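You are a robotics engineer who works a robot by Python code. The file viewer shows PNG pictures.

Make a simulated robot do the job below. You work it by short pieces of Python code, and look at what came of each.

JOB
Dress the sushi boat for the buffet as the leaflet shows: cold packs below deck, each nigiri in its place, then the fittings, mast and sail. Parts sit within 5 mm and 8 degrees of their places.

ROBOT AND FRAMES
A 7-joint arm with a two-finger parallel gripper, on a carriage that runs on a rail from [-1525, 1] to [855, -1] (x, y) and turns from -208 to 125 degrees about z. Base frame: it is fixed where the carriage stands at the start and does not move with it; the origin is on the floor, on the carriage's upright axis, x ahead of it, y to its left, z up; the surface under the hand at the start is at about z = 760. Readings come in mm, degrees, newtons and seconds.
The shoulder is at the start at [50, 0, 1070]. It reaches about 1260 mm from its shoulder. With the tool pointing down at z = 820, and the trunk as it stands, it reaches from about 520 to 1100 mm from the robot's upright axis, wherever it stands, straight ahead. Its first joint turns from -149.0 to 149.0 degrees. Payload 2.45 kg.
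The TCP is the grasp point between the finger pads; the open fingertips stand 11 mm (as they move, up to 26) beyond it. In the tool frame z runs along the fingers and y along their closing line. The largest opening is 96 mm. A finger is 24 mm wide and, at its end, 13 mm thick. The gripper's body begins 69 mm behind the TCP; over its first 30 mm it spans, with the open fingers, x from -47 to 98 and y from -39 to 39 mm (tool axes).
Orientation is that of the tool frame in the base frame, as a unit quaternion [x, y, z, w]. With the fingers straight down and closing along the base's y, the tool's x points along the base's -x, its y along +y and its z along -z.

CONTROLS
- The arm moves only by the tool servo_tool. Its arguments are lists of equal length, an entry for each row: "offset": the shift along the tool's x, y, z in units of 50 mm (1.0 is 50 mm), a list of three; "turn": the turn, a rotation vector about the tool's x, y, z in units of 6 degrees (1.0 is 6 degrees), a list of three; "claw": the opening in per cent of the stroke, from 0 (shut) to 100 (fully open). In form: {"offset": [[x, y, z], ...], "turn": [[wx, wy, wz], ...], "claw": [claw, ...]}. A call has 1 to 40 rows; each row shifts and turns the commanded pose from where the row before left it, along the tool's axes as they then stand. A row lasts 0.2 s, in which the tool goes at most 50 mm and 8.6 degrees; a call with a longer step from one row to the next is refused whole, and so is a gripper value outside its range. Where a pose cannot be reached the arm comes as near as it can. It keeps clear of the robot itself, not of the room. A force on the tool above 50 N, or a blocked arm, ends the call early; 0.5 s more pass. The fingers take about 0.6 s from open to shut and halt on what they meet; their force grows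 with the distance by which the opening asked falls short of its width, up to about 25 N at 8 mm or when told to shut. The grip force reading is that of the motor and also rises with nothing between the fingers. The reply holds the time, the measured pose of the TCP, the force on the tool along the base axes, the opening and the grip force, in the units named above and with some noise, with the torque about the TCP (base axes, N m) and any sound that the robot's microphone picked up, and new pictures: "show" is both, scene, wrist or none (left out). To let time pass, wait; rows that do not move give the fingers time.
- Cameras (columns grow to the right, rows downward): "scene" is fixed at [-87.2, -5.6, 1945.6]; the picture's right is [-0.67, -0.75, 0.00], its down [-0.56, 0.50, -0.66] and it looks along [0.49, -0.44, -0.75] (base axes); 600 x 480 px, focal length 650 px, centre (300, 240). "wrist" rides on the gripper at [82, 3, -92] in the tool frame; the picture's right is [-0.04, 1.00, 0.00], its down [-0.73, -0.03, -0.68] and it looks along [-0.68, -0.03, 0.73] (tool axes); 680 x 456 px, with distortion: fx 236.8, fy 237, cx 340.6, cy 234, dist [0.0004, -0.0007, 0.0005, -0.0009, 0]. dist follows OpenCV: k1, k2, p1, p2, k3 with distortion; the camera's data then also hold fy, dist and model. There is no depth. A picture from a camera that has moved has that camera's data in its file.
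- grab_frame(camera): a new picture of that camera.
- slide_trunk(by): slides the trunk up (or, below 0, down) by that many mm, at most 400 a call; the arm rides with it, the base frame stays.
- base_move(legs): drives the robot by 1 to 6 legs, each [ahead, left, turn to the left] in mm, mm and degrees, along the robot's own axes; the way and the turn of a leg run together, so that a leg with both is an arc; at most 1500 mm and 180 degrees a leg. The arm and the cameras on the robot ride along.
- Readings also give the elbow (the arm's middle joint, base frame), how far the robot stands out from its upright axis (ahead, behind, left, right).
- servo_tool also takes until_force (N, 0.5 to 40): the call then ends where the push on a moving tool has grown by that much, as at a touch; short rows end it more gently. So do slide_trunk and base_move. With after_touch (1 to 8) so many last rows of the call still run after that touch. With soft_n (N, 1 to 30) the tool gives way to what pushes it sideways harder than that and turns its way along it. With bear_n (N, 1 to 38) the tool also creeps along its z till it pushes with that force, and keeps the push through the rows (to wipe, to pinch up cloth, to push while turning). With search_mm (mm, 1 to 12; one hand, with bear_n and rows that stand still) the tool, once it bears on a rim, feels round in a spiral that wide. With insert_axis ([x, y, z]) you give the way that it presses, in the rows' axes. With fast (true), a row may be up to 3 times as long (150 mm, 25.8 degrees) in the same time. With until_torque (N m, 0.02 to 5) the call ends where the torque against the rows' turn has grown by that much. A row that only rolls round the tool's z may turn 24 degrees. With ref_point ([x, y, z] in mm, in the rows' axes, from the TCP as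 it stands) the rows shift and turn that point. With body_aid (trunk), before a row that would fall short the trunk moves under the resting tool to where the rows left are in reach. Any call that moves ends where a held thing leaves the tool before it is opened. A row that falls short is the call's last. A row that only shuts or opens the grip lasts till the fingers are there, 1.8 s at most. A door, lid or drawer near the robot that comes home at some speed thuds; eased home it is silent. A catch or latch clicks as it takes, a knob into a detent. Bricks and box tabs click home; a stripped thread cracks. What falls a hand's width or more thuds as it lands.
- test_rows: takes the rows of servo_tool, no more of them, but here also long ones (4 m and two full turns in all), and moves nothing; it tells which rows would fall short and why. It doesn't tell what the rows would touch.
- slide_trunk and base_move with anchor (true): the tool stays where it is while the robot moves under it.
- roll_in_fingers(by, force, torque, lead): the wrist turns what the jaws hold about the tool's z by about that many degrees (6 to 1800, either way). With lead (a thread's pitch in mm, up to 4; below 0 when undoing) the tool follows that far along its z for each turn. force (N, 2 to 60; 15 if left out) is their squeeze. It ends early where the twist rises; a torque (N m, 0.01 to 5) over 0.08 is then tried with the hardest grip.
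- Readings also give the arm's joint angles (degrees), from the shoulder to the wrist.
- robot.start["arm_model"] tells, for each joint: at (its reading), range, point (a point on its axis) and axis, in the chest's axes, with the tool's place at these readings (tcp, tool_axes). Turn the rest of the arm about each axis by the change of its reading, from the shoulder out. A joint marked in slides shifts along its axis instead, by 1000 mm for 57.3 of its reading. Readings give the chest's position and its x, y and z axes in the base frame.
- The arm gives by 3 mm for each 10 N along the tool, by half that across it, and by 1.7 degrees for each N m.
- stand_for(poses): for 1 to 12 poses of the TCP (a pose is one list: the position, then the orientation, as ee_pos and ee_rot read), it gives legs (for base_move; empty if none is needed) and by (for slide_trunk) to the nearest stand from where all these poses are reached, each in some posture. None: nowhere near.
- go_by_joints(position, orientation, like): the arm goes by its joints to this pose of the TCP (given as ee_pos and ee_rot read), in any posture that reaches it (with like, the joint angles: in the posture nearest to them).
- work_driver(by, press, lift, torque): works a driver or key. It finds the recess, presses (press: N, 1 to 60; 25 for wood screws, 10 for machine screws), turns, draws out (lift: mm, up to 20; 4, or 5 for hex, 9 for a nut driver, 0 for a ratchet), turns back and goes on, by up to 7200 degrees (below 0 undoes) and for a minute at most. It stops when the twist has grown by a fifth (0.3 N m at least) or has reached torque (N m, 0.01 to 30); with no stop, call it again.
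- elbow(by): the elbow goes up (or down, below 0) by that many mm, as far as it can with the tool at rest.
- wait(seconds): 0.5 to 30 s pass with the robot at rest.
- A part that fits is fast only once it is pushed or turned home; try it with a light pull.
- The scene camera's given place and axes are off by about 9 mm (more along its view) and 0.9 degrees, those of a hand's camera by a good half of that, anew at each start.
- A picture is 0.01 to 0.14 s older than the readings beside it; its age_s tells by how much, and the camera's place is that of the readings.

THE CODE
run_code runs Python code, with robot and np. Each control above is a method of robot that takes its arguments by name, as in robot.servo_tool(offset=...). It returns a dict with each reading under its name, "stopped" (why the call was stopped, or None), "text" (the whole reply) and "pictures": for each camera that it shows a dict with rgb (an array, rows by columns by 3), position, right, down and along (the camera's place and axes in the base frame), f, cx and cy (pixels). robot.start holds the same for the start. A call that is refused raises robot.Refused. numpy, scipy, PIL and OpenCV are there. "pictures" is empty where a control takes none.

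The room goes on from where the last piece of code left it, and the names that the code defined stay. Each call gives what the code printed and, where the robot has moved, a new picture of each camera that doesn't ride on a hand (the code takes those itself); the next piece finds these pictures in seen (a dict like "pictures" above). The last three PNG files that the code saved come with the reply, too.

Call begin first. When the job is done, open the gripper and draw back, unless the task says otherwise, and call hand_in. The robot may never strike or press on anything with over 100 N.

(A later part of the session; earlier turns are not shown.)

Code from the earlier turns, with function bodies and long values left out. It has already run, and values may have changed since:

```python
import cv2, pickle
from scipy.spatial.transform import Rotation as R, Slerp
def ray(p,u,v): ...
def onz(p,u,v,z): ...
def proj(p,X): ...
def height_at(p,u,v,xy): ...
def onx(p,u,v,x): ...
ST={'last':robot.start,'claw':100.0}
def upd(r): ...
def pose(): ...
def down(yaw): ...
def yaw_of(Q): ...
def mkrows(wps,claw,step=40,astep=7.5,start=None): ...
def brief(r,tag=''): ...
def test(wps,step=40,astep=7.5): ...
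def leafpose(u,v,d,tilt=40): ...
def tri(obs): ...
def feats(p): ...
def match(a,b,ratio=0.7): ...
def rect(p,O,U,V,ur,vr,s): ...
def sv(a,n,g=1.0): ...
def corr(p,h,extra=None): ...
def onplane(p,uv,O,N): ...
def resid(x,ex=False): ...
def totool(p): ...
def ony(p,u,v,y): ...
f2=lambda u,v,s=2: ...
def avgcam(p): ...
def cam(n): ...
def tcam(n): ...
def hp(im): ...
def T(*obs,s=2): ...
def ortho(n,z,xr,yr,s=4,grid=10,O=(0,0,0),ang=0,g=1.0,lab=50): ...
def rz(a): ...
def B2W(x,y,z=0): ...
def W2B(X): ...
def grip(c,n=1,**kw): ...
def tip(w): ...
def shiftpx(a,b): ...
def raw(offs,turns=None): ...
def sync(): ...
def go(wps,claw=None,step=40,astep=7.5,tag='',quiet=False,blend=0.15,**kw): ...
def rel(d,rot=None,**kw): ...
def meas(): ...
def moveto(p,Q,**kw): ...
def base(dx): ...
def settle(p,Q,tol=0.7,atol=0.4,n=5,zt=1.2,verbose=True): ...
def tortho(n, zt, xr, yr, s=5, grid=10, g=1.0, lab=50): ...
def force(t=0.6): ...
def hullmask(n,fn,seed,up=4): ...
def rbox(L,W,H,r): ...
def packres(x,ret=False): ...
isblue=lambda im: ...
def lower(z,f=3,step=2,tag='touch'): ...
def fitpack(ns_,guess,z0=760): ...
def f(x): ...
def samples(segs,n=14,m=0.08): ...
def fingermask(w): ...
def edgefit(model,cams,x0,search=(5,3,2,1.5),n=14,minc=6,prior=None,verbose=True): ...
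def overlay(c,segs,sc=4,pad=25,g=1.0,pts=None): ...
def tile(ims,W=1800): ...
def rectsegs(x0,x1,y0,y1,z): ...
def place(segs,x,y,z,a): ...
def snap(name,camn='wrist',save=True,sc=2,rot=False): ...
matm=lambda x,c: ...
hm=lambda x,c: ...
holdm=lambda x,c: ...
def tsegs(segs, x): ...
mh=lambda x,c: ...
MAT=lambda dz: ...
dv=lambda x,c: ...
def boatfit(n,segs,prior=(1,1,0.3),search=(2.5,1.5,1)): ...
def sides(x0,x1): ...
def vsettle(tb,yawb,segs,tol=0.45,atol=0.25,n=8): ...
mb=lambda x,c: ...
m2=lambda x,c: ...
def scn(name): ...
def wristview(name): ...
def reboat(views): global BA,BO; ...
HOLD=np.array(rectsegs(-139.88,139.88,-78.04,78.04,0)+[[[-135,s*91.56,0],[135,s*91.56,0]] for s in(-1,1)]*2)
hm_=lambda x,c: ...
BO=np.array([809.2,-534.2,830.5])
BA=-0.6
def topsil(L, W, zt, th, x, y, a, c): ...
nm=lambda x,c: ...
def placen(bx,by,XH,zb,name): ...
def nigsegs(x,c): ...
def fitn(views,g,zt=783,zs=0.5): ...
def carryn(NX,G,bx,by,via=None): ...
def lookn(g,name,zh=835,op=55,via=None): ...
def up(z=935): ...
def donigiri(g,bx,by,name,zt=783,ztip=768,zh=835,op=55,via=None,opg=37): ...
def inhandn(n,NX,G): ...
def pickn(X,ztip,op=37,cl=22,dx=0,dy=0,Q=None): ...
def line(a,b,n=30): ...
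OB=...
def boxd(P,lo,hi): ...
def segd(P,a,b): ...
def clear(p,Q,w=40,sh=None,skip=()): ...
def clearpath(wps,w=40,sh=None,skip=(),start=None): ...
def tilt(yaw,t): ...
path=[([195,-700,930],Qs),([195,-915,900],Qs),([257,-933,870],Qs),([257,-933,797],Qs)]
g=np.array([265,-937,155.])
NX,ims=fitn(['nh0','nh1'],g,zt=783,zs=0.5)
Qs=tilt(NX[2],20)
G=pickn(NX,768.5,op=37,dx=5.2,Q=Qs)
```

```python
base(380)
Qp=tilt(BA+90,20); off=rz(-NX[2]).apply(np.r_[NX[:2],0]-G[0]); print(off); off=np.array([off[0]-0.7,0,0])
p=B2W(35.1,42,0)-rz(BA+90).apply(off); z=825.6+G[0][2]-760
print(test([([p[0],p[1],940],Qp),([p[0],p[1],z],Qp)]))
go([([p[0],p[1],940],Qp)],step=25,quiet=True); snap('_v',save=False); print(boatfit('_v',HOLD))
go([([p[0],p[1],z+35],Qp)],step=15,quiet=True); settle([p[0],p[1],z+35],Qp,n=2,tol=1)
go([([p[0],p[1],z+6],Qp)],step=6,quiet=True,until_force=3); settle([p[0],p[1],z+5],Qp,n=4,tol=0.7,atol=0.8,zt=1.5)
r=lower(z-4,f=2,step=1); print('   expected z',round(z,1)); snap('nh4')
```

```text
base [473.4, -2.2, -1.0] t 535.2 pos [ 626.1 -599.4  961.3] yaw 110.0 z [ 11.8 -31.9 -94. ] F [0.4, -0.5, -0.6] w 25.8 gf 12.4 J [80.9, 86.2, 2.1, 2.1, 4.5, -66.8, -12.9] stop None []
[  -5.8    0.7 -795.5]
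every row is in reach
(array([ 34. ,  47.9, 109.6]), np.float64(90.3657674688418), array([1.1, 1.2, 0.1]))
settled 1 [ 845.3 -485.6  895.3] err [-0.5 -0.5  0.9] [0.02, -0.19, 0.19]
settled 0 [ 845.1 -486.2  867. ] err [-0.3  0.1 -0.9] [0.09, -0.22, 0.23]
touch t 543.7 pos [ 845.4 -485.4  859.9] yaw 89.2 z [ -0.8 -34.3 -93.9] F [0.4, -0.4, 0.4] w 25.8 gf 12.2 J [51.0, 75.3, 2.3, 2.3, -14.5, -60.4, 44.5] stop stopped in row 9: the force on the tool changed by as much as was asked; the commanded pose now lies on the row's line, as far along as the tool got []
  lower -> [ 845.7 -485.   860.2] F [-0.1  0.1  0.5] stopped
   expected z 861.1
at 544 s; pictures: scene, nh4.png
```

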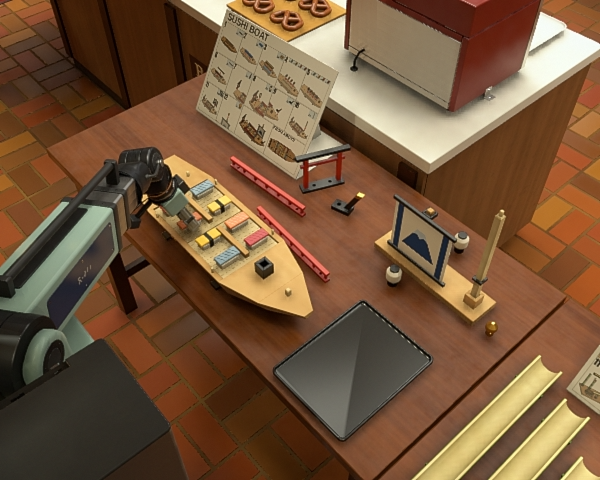

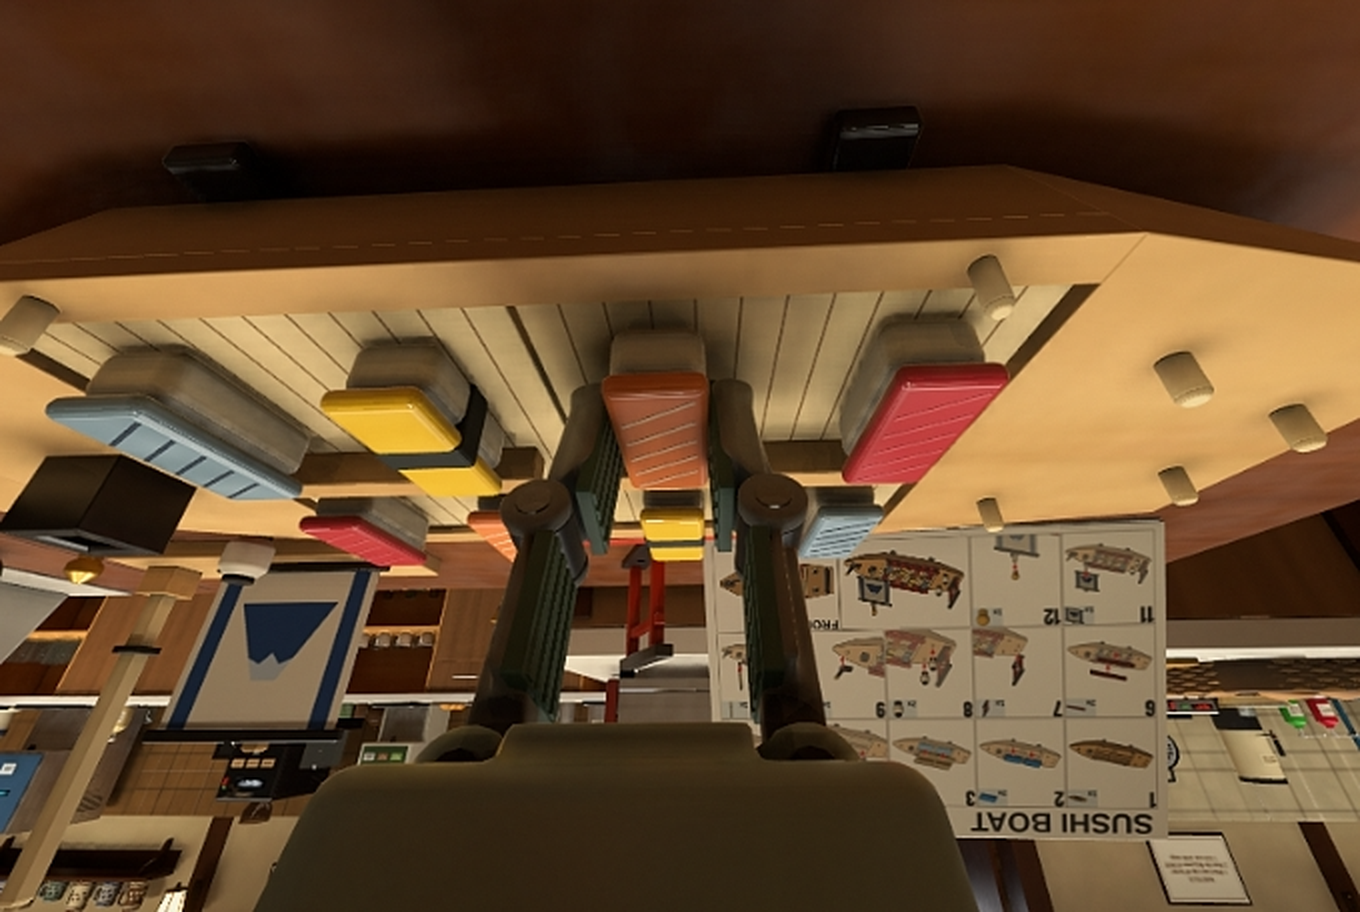

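```python
grip(37,2); rel([0,10,60],step=10,until_force=4,quiet=True); up(960); grip(100)
nsb=reboat([(-70,0,135,90),(70,0,135,90),(70,-50,135,90),(65,0,135,0),(-65,0,135,180)])
hm_=lambda x,c:place(HOLD,x[0],x[1],x[3],x[2])
X=edgefit(hm_,[cam(n) for n in nsb],[*BO[:2],BA,BO[2]],search=(2.5,1.5,1),n=24,minc=4)
BO=np.array([X[0],X[1],830.5]); BA=X[2]
NP=[(x,y) for y in(-42,42) for x in(105.3,35.1,-35.1,-105.3)]
def ortho_marks(n,z=848.6,s=5):
    im=ortho(n,z,(-150,150),(-95,95),s=s,O=BO,ang=BA,grid=0)
    for x,y in NP:
        cv2.rectangle(im,(int((x-12.5+150)*s),int((95-y-27.5)*s)),(int((x+12.5+150)*s),int((95-y+27.5)*s)),(0,255,0),1)
    return im
for x,y in NP:
    w=B2W(x,y); m=lambda q,c:topsil(27.5,12.5,848.6,0,q[0],q[1],q[2],c)
    q=edgefit(m,[cam(n) for n in nsb],[w[0],w[1],BA+90],search=(3,2,1.5),n=8,verbose=False); print((x,y),W2B([q[0],q[1],0])[:2]-[x,y],round(q[2]-BA-90,1))
sv(ortho_marks('rb3'),'o1'); sv(ortho_marks('rb4'),'o2')
```

```text
!! off by [91.7 -2.3  1.6]
fit [809.03, -533.54, -0.59, 831.02] n 715 med 0.35
(105.3, -42) [ 0.6 -0.7] -0.5
(35.1, -42) [-1.   0.4] -0.4
(-35.1, -42) [-1.   1.5] -1.3
(-105.3, -42) [-1.4 -0.7] 0.4
(105.3, 42) [0.9 1.4] -0.2
(35.1, 42) [-0.1  1.4] -0.4
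(-35.1, 42) [-0.5 -1. ] 0.4
(-105.3, 42) [-1.8 -0.6] 0.0
at 559 s; pictures: scene, o1.png, o2.png
```

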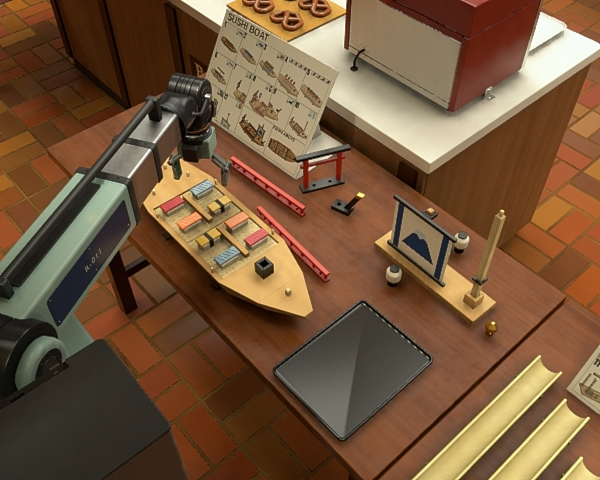

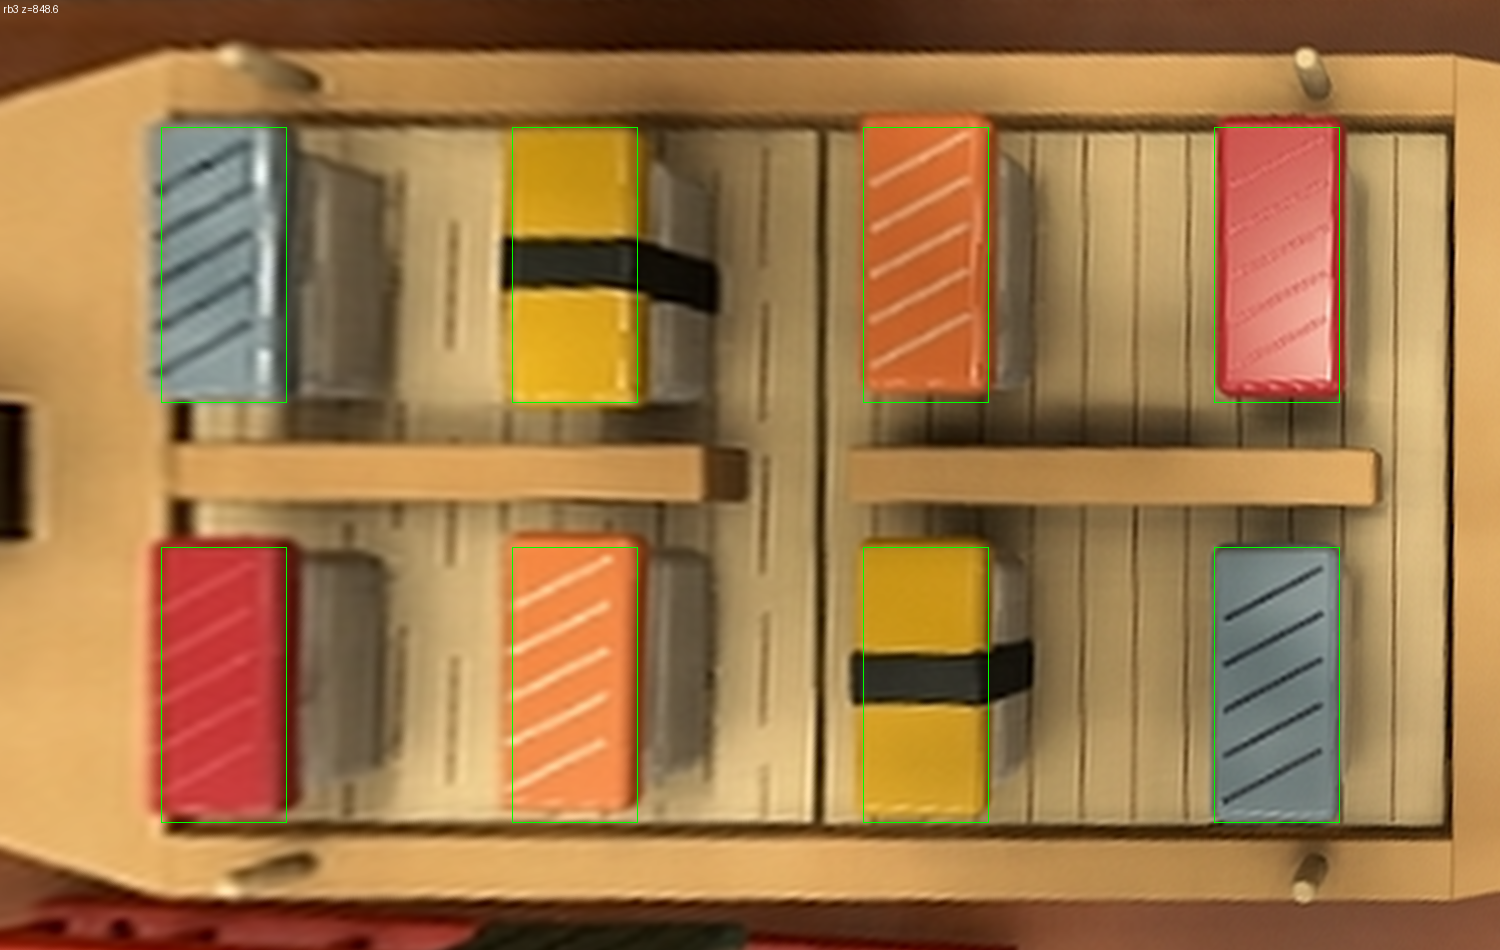

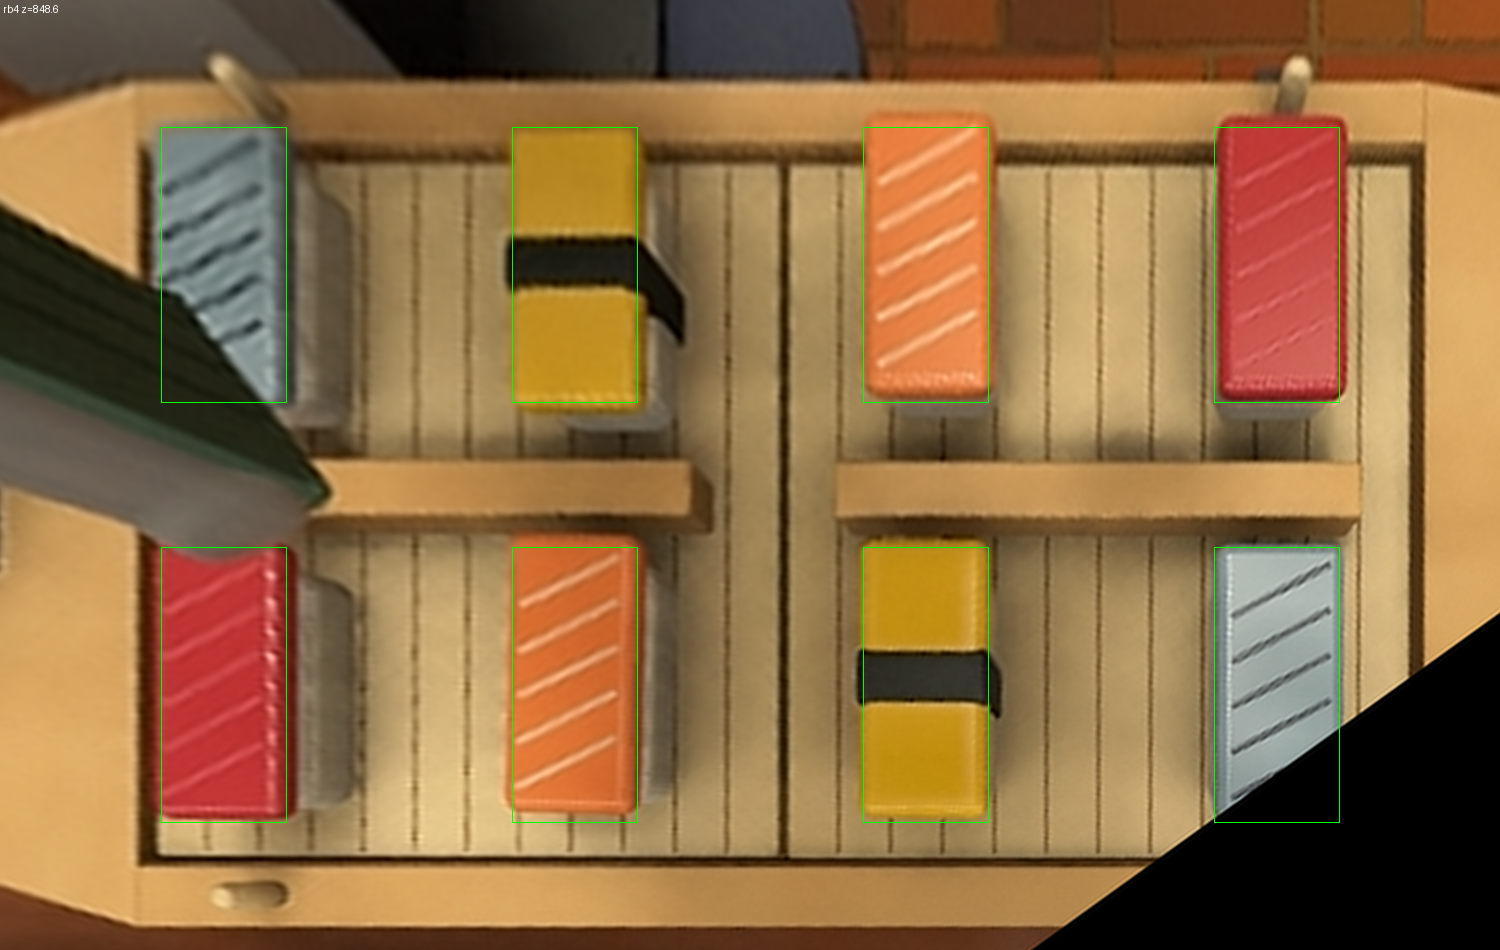

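```python
print(ST['last']['text'])
sync()
r=upd(robot.servo_tool(offset=[[0,0,-0.2]],turn=[[0,0,0]],claw=[100])); brief(r); 
```

```text
time: 558.9
ee_pos: [835.9, -535.8, 967.1]
ee_rot: [0.897, -0.441, 0.001, -0.004]
force: [-0.9, -0.9, -0.1]
moment: [0.02, 0.0, -0.01]
grip_width: 95.7
gripper_force: 0.0
joint angles: [59.1, 88.4, 4.6, 4.6, 0.5, -88.5, 172.5]
elbow: [783.3, -451.3, 1189.1]
out of reach, approached as far as the arm can: row 8 (row 8: joint 7 at its end (1 is at the shoulder); short by 4.0 mm and 8.0 degrees)
joints allow a turn about the tool's z of: [0.0, -340.0]
trunk travel left (down, up): [-706.0, 4.0]
robot x, y, heading: [473.2, 0.2, -0.8]
stands out: [591.0, 2212.0, 261.0, 624.0]
chest position: [475.6, 0.5, 1200.2]
chest axes: [[0.9999, -0.0146, -0.0001], [0.0146, 0.9999, 0.0], [0.0001, 0.0, 1.0]]
 t 559.5 pos [ 835.3 -534.5  976.8] yaw -52.4 z [   0.5    0.6 -100. ] F [-0.8, -0.6, 0.2] w 95.7 gf 0.1 J [59.1, 89.3, 4.5, 4.5, 0.4, -89.4, 172.4] stop None []
at 560 s; pictures: scene
```

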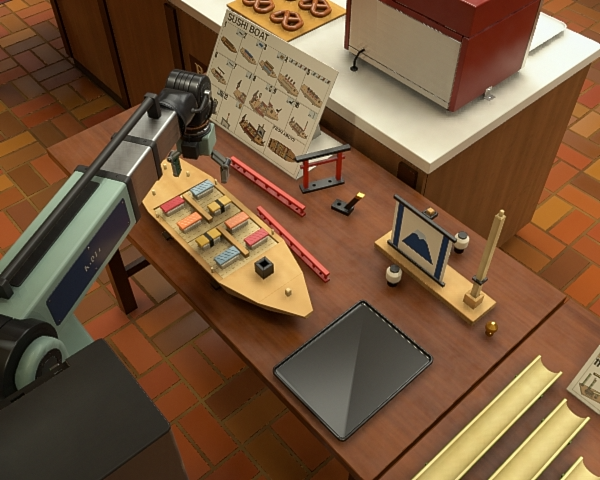

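```python
sync()
_go=go
def uy(Q): return (yaw_of(Q)+90)%360-90
def go(wps,**kw):
    p,Q=ST['cmd']; out=[]
    for p1,Q1 in wps:
        p1=np.array(p1,float); Q1=Q if Q1 is None else Q1; dy=uy(Q1)-uy(Q)
        if abs(dy)>150: out.append(((p+p1)/2,rz(dy/2)*Q))
        out.append((p1,Q1)); p,Q=p1,Q1
    r=_go(out,**kw)
    if 'out of reach' in r['text']: print('OUT OF REACH',[l for l in r['text'].split('\n') if 'out of reach' in l]); sync()
    return r
go([([835,-600,975],down(0))]); settle([835,-600,975],down(0),n=2,tol=1.5)
go([([740,-650,930],down(-1.5))],quiet=True); snap('ra0')
go([([680,-700,900],down(88))],quiet=True); snap('ra1')
go([([680,-650,900],down(178))],quiet=True); snap('ra2')
```

```text
t 561.5 pos [ 834.4 -601.9  973.6] yaw -0.1 z [  -0.6   -0.2 -100. ] F [0.4, -0.8, -0.3] w 95.7 gf 0.1 J [61.8, 89.2, 6.2, 6.2, -0.4, -89.2, 117.6] stop None []
settled 1 [ 834.5 -599.8  975.6] err [ 0.5 -0.2 -0.6] [-0.18, 0.0, -0.31]
at 569 s; pictures: scene, ra0.png, ra1.png, ra2.png
```

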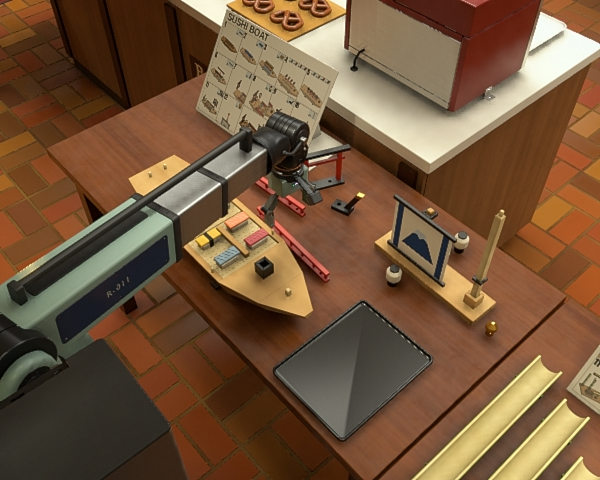

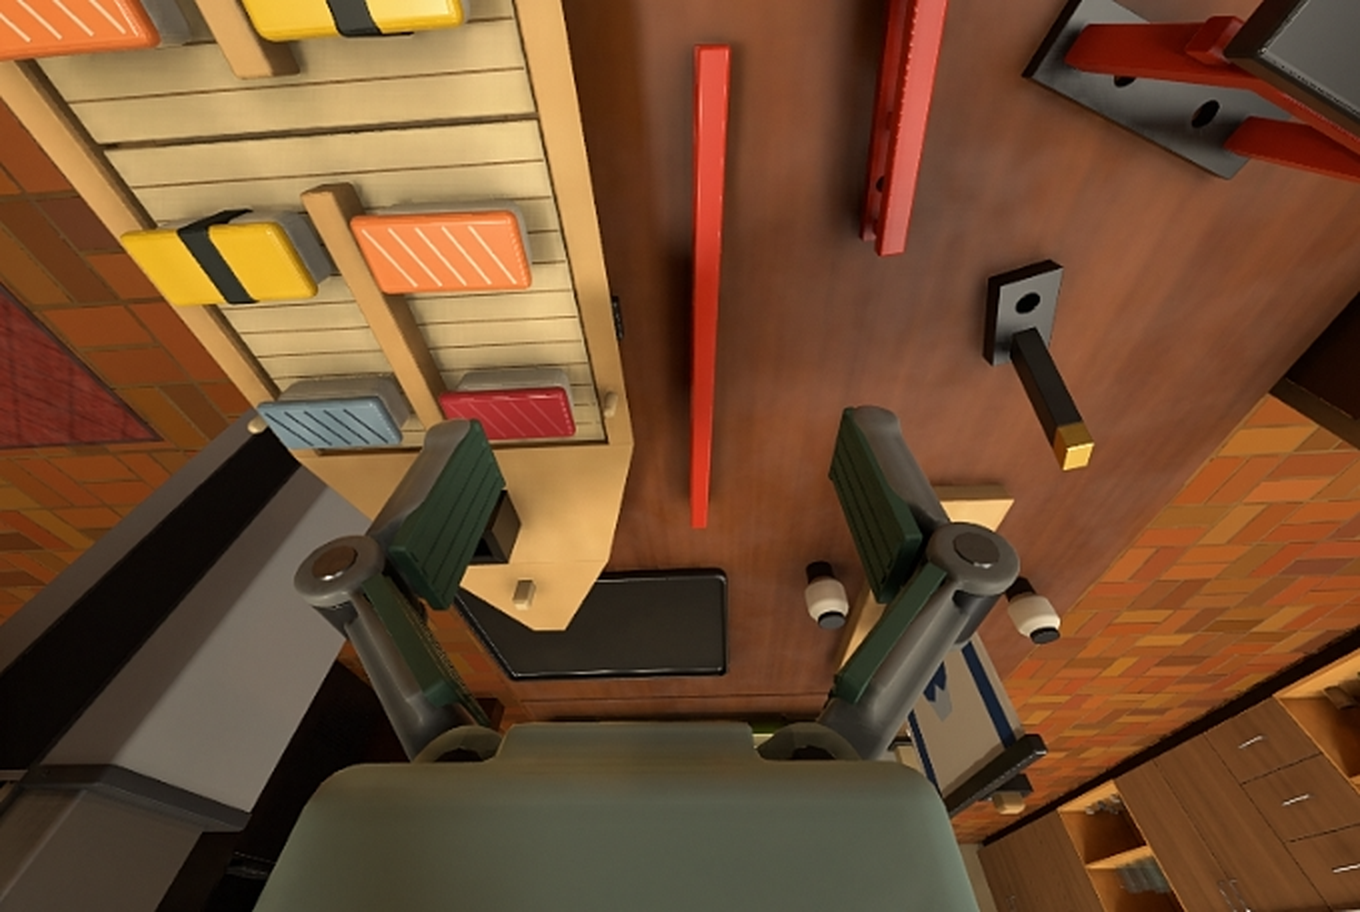

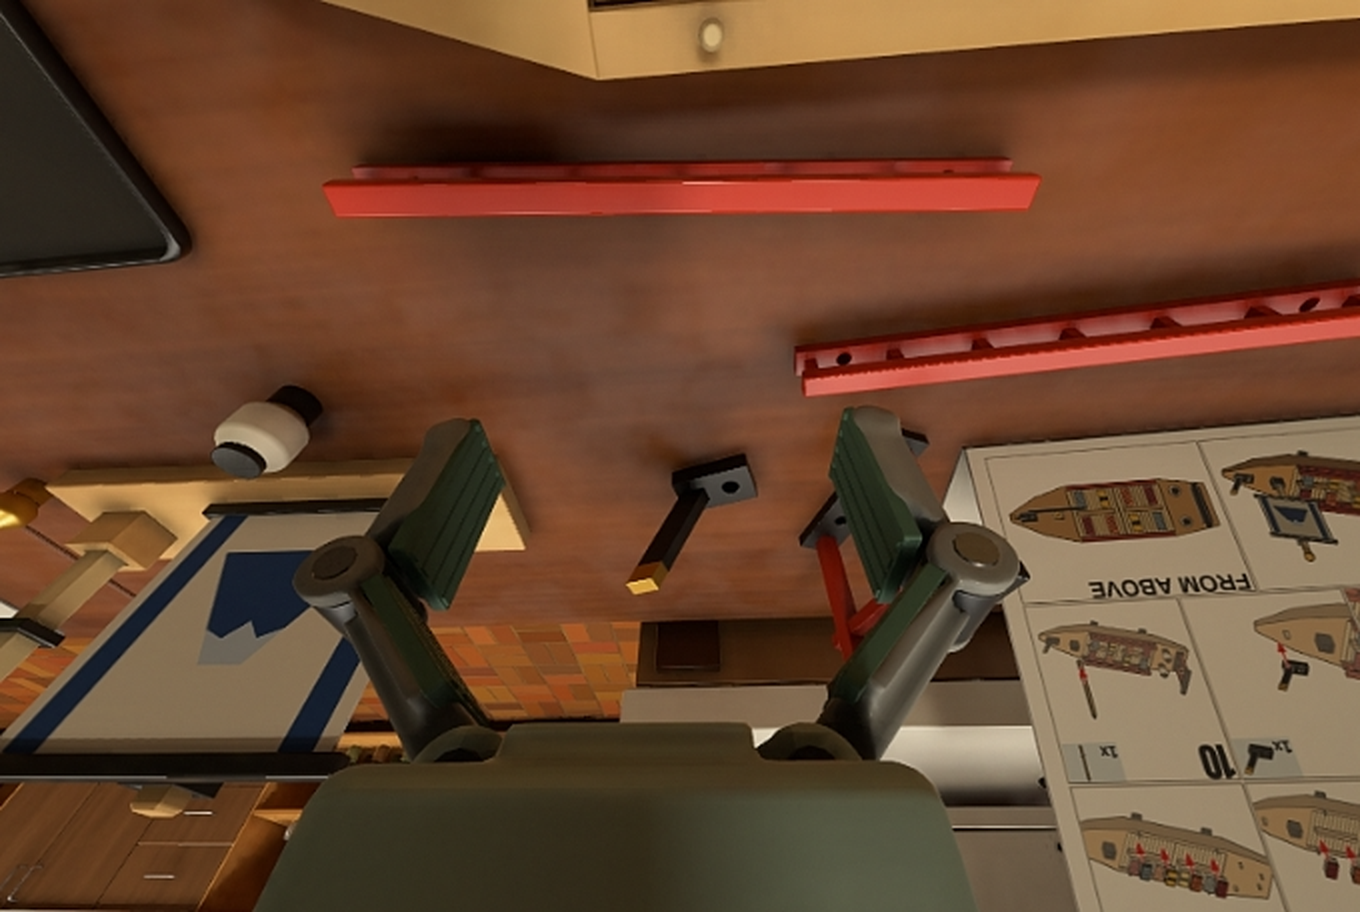

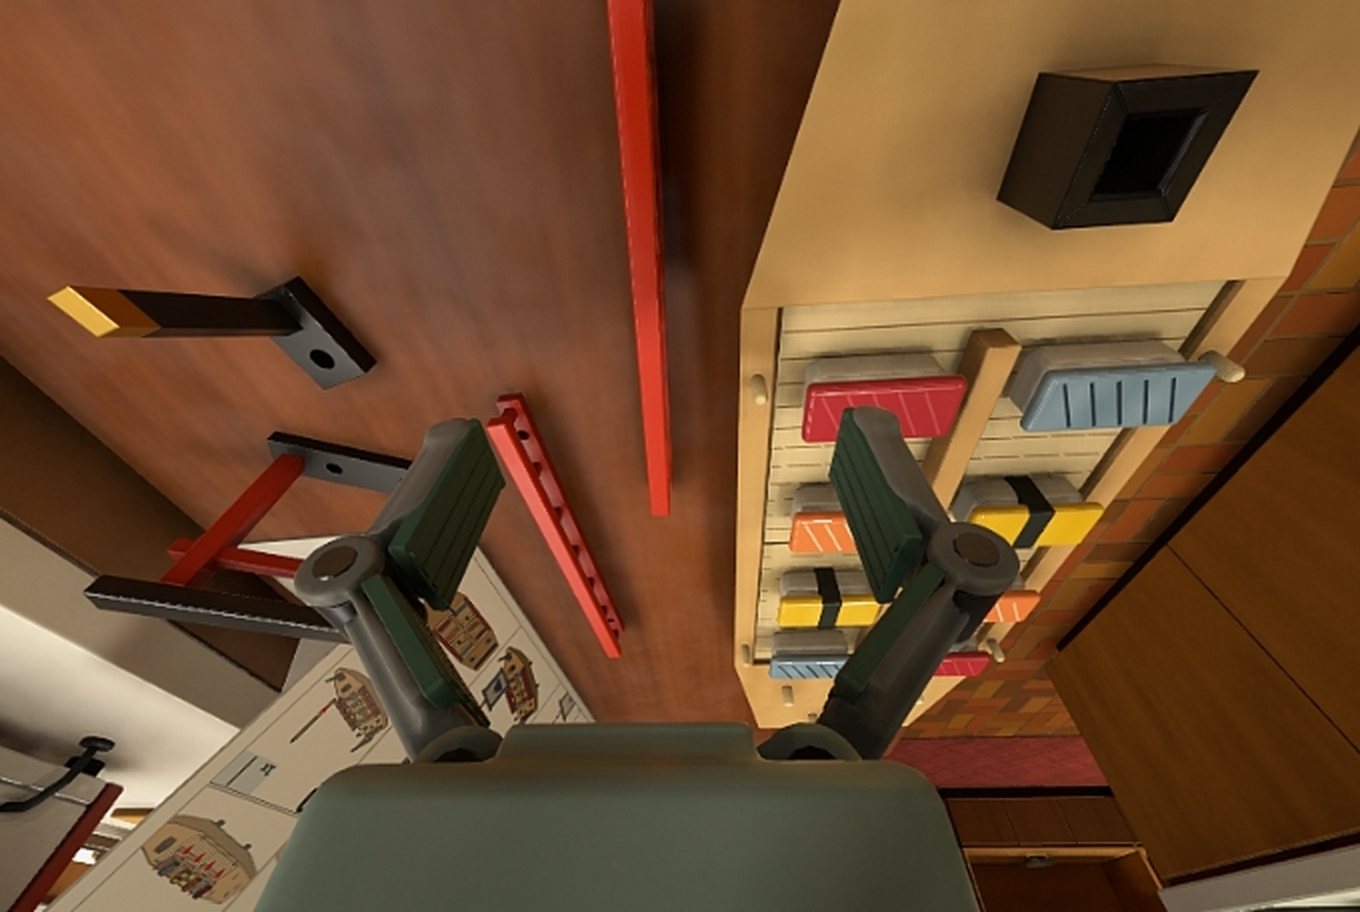

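```python
t=tcam('k1')
for nm_,(u,v) in dict(discR=(740,492),outR=(775,497),outL=(531,503),discL=(565,498),tipR=(727,392),tipL=(595,398),midR=(735,450),linkR=(812,700)).items():
    print(nm_,onx(t,*f2(u,v),13),onx(t,*f2(u,v),15))
print('r1 top corners',T(('ra0',695,46),('ra1',1040,175),('ra2',669,515)),T(('ra0',693,527),('ra1',324,183)))
railm=lambda x,c:place(rectsegs(-x[3],x[3],-x[4],x[4],0),x[0],x[1],x[5],x[2])
cs=[cam(n) for n in ['ra0','ra1','ra2']]
```

```text
discR [ 13.   18.4 -21.2] [ 15.   18.1 -23.2]
outR [ 13.   25.6 -23. ] [ 15.   25.1 -24.9]
outL [ 13.  -26.3 -22.9] [ 15.  -25.3 -24.9]
discL [ 13.  -19.2 -21.7] [ 15.  -18.4 -23.7]
tipR [13.  18.1 16.9] [15.  17.8 13.9]
tipL [ 13. -18.  16.] [ 15.  -17.3  13. ]
midR [13.  18.4 -7.5] [15.  18.1 -9.8]
linkR [ 13.   25.3 -64. ] [ 15.   24.8 -64.8]
r1 top corners (array([ 819.4, -665.2,  790.6]), [0.97, 1.71, 0.67]) (array([ 553. , -649.6,  791.6]), [0.91, 1.99])
at 569 s; pictures: none, as the robot has not moved
```

```python
def railm(x,c):
    return place(rectsegs(-x[3],x[3],-x[4],x[4],0),x[0],x[1],x[5],x[2])
R1=edgefit(railm,cs,[685.5,-657.4,-3.3,134,6,790],search=(3,2,1.5),n=16)
for c in cs: edgefit(lambda x,c:railm(np.r_[x,R1[3:]],c),[c],R1[:3],search=(2,1.5),n=16)
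sv(tile([overlay(c,railm(R1,c),3,pad=10) for c in cs]),'o1')
print('boat gap',W2B([R1[0],R1[1],0]))
ims=[ortho(n,z,(735,800),(-775,-725),s=10,grid=5,lab=10) for n,z in [('ra1',769),('h2',769),('k2',769),('ra2',769)]]
sv(tile(ims,1400),'o2',1.3)
ims=[ortho(n,830.5,(x-20,x+20),(y-20,y+20),s=10,grid=5,lab=10,O=BO,ang=BA) for n,x,y in [('ra1',-110,-85),('k6',110,-85),('k6',110,85),('h5',110,85),('h5',110,-85),('nh4',110,85),('nh4',180,50),('nh',241,22)]]
sv(tile(ims,1600),'o3')
```

```text
fit [685.47, -659.4, -3.6, 133.46, 7.63, 791.58] n 98 med 0.37
fit [685.43, -661.36, -3.5] n 44 med 0.2
fit [685.18, -659.68, -3.51] n 56 med 0.49
fit [686.18, -661.01, -3.78] n 37 med 0.27
boat gap [-122.3 -127.1 -830.5]
at 569 s; pictures: o1.png, o2.png, o3.png
```

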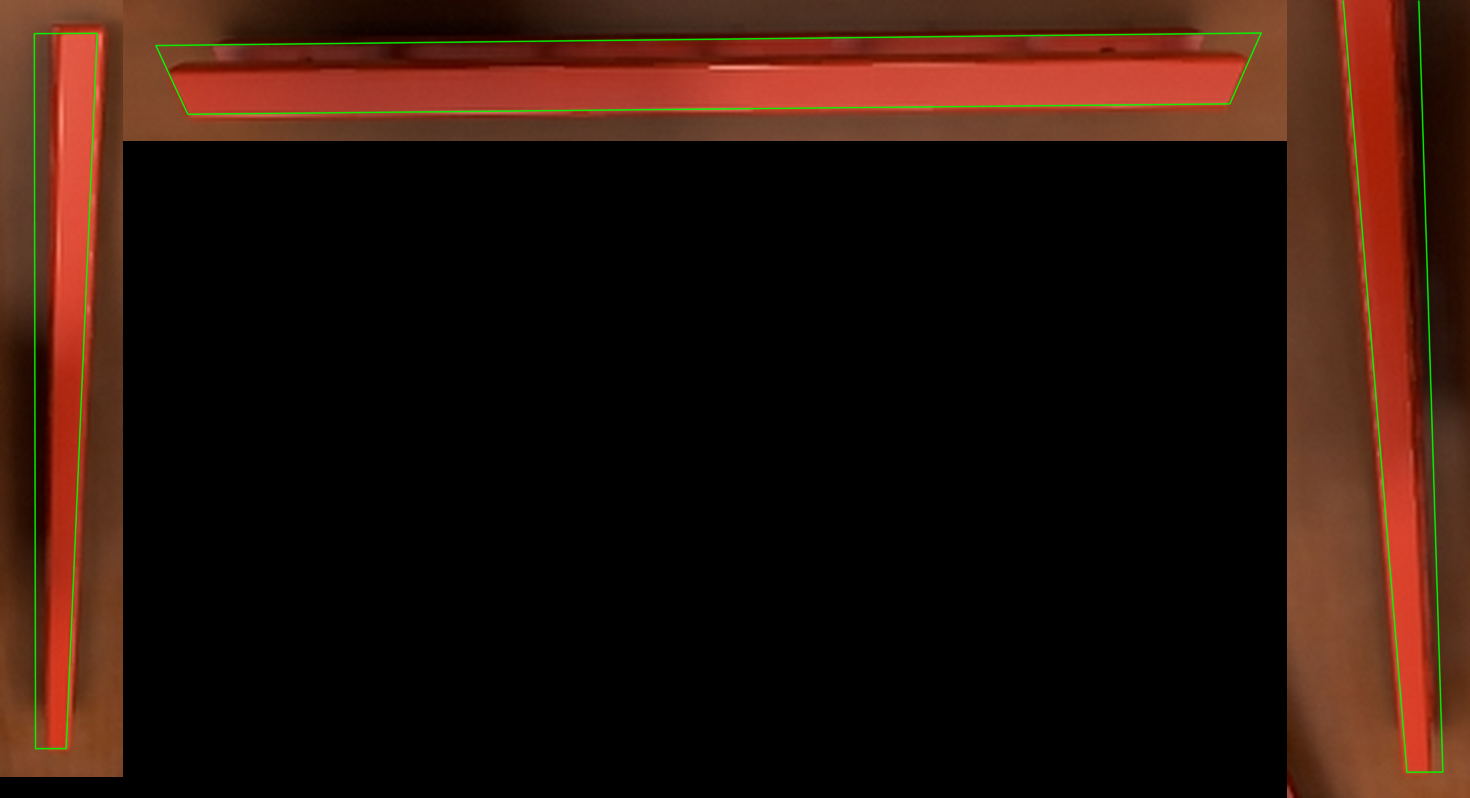

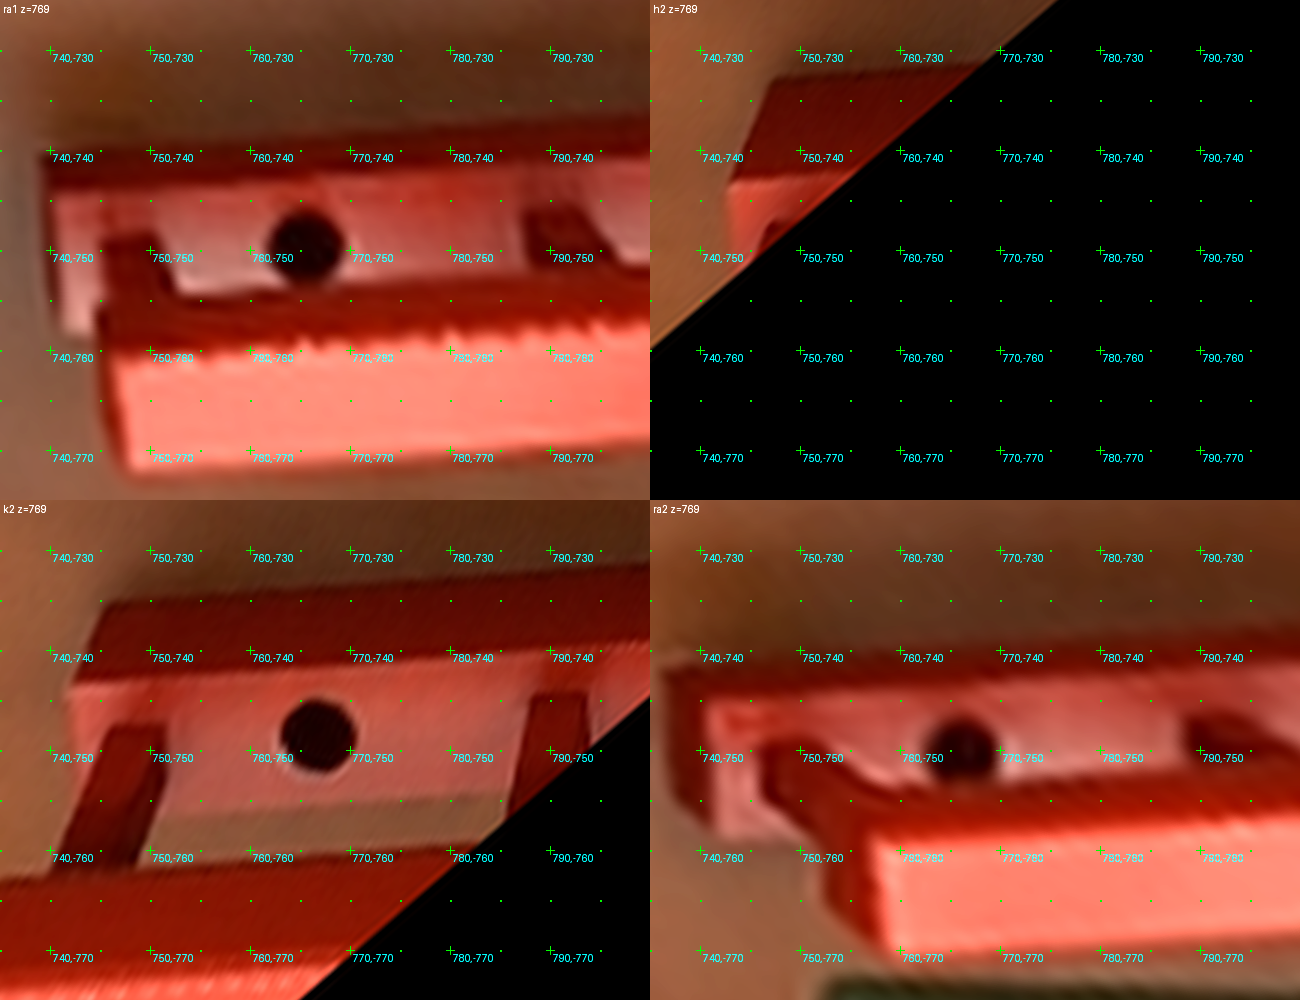

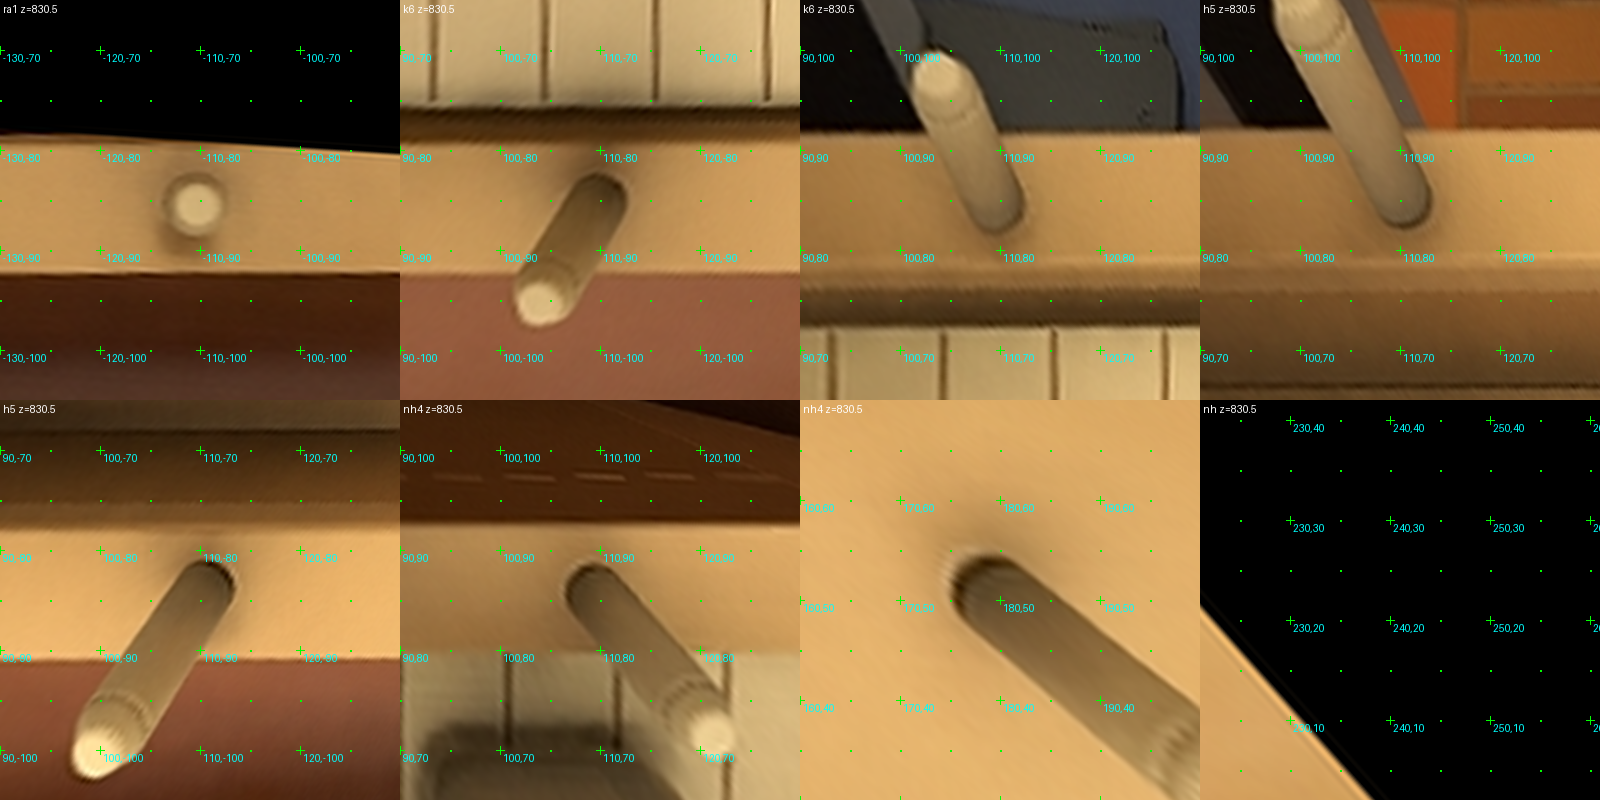

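```python
R1=edgefit(railm,cs,[685.5,-661.5,-3.6,135,5,790],search=(1.5,1.5,1),n=16)
print('boat gap',W2B([R1[0],R1[1],0]))
go([([R1[0],R1[1],900],down(R1[2]))],claw=23,quiet=True); settle([R1[0],R1[1],885],down(R1[2]),n=2); snap('ra3')
cs.append(cam('ra3'))
R1=edgefit(railm,cs,R1,search=(1.5,1.5,1),n=16)
sv(tile([overlay(c,railm(R1,c),3,pad=10) for c in cs]),'o1')
```

```text
fit [685.84, -662.88, -3.62, 134.49, 5.25, 791.0] n 147 med 0.28
boat gap [-121.8 -130.6 -830.5]
settled 2 [ 685.8 -662.2  884.9] err [ 0.1 -0.7  0.1] [0.17, -0.12, 0.04]
fit [685.78, -663.08, -3.62, 134.59, 5.4, 790.59] n 195 med 0.3
at 577 s; pictures: scene, ra3.png, o1.png
```

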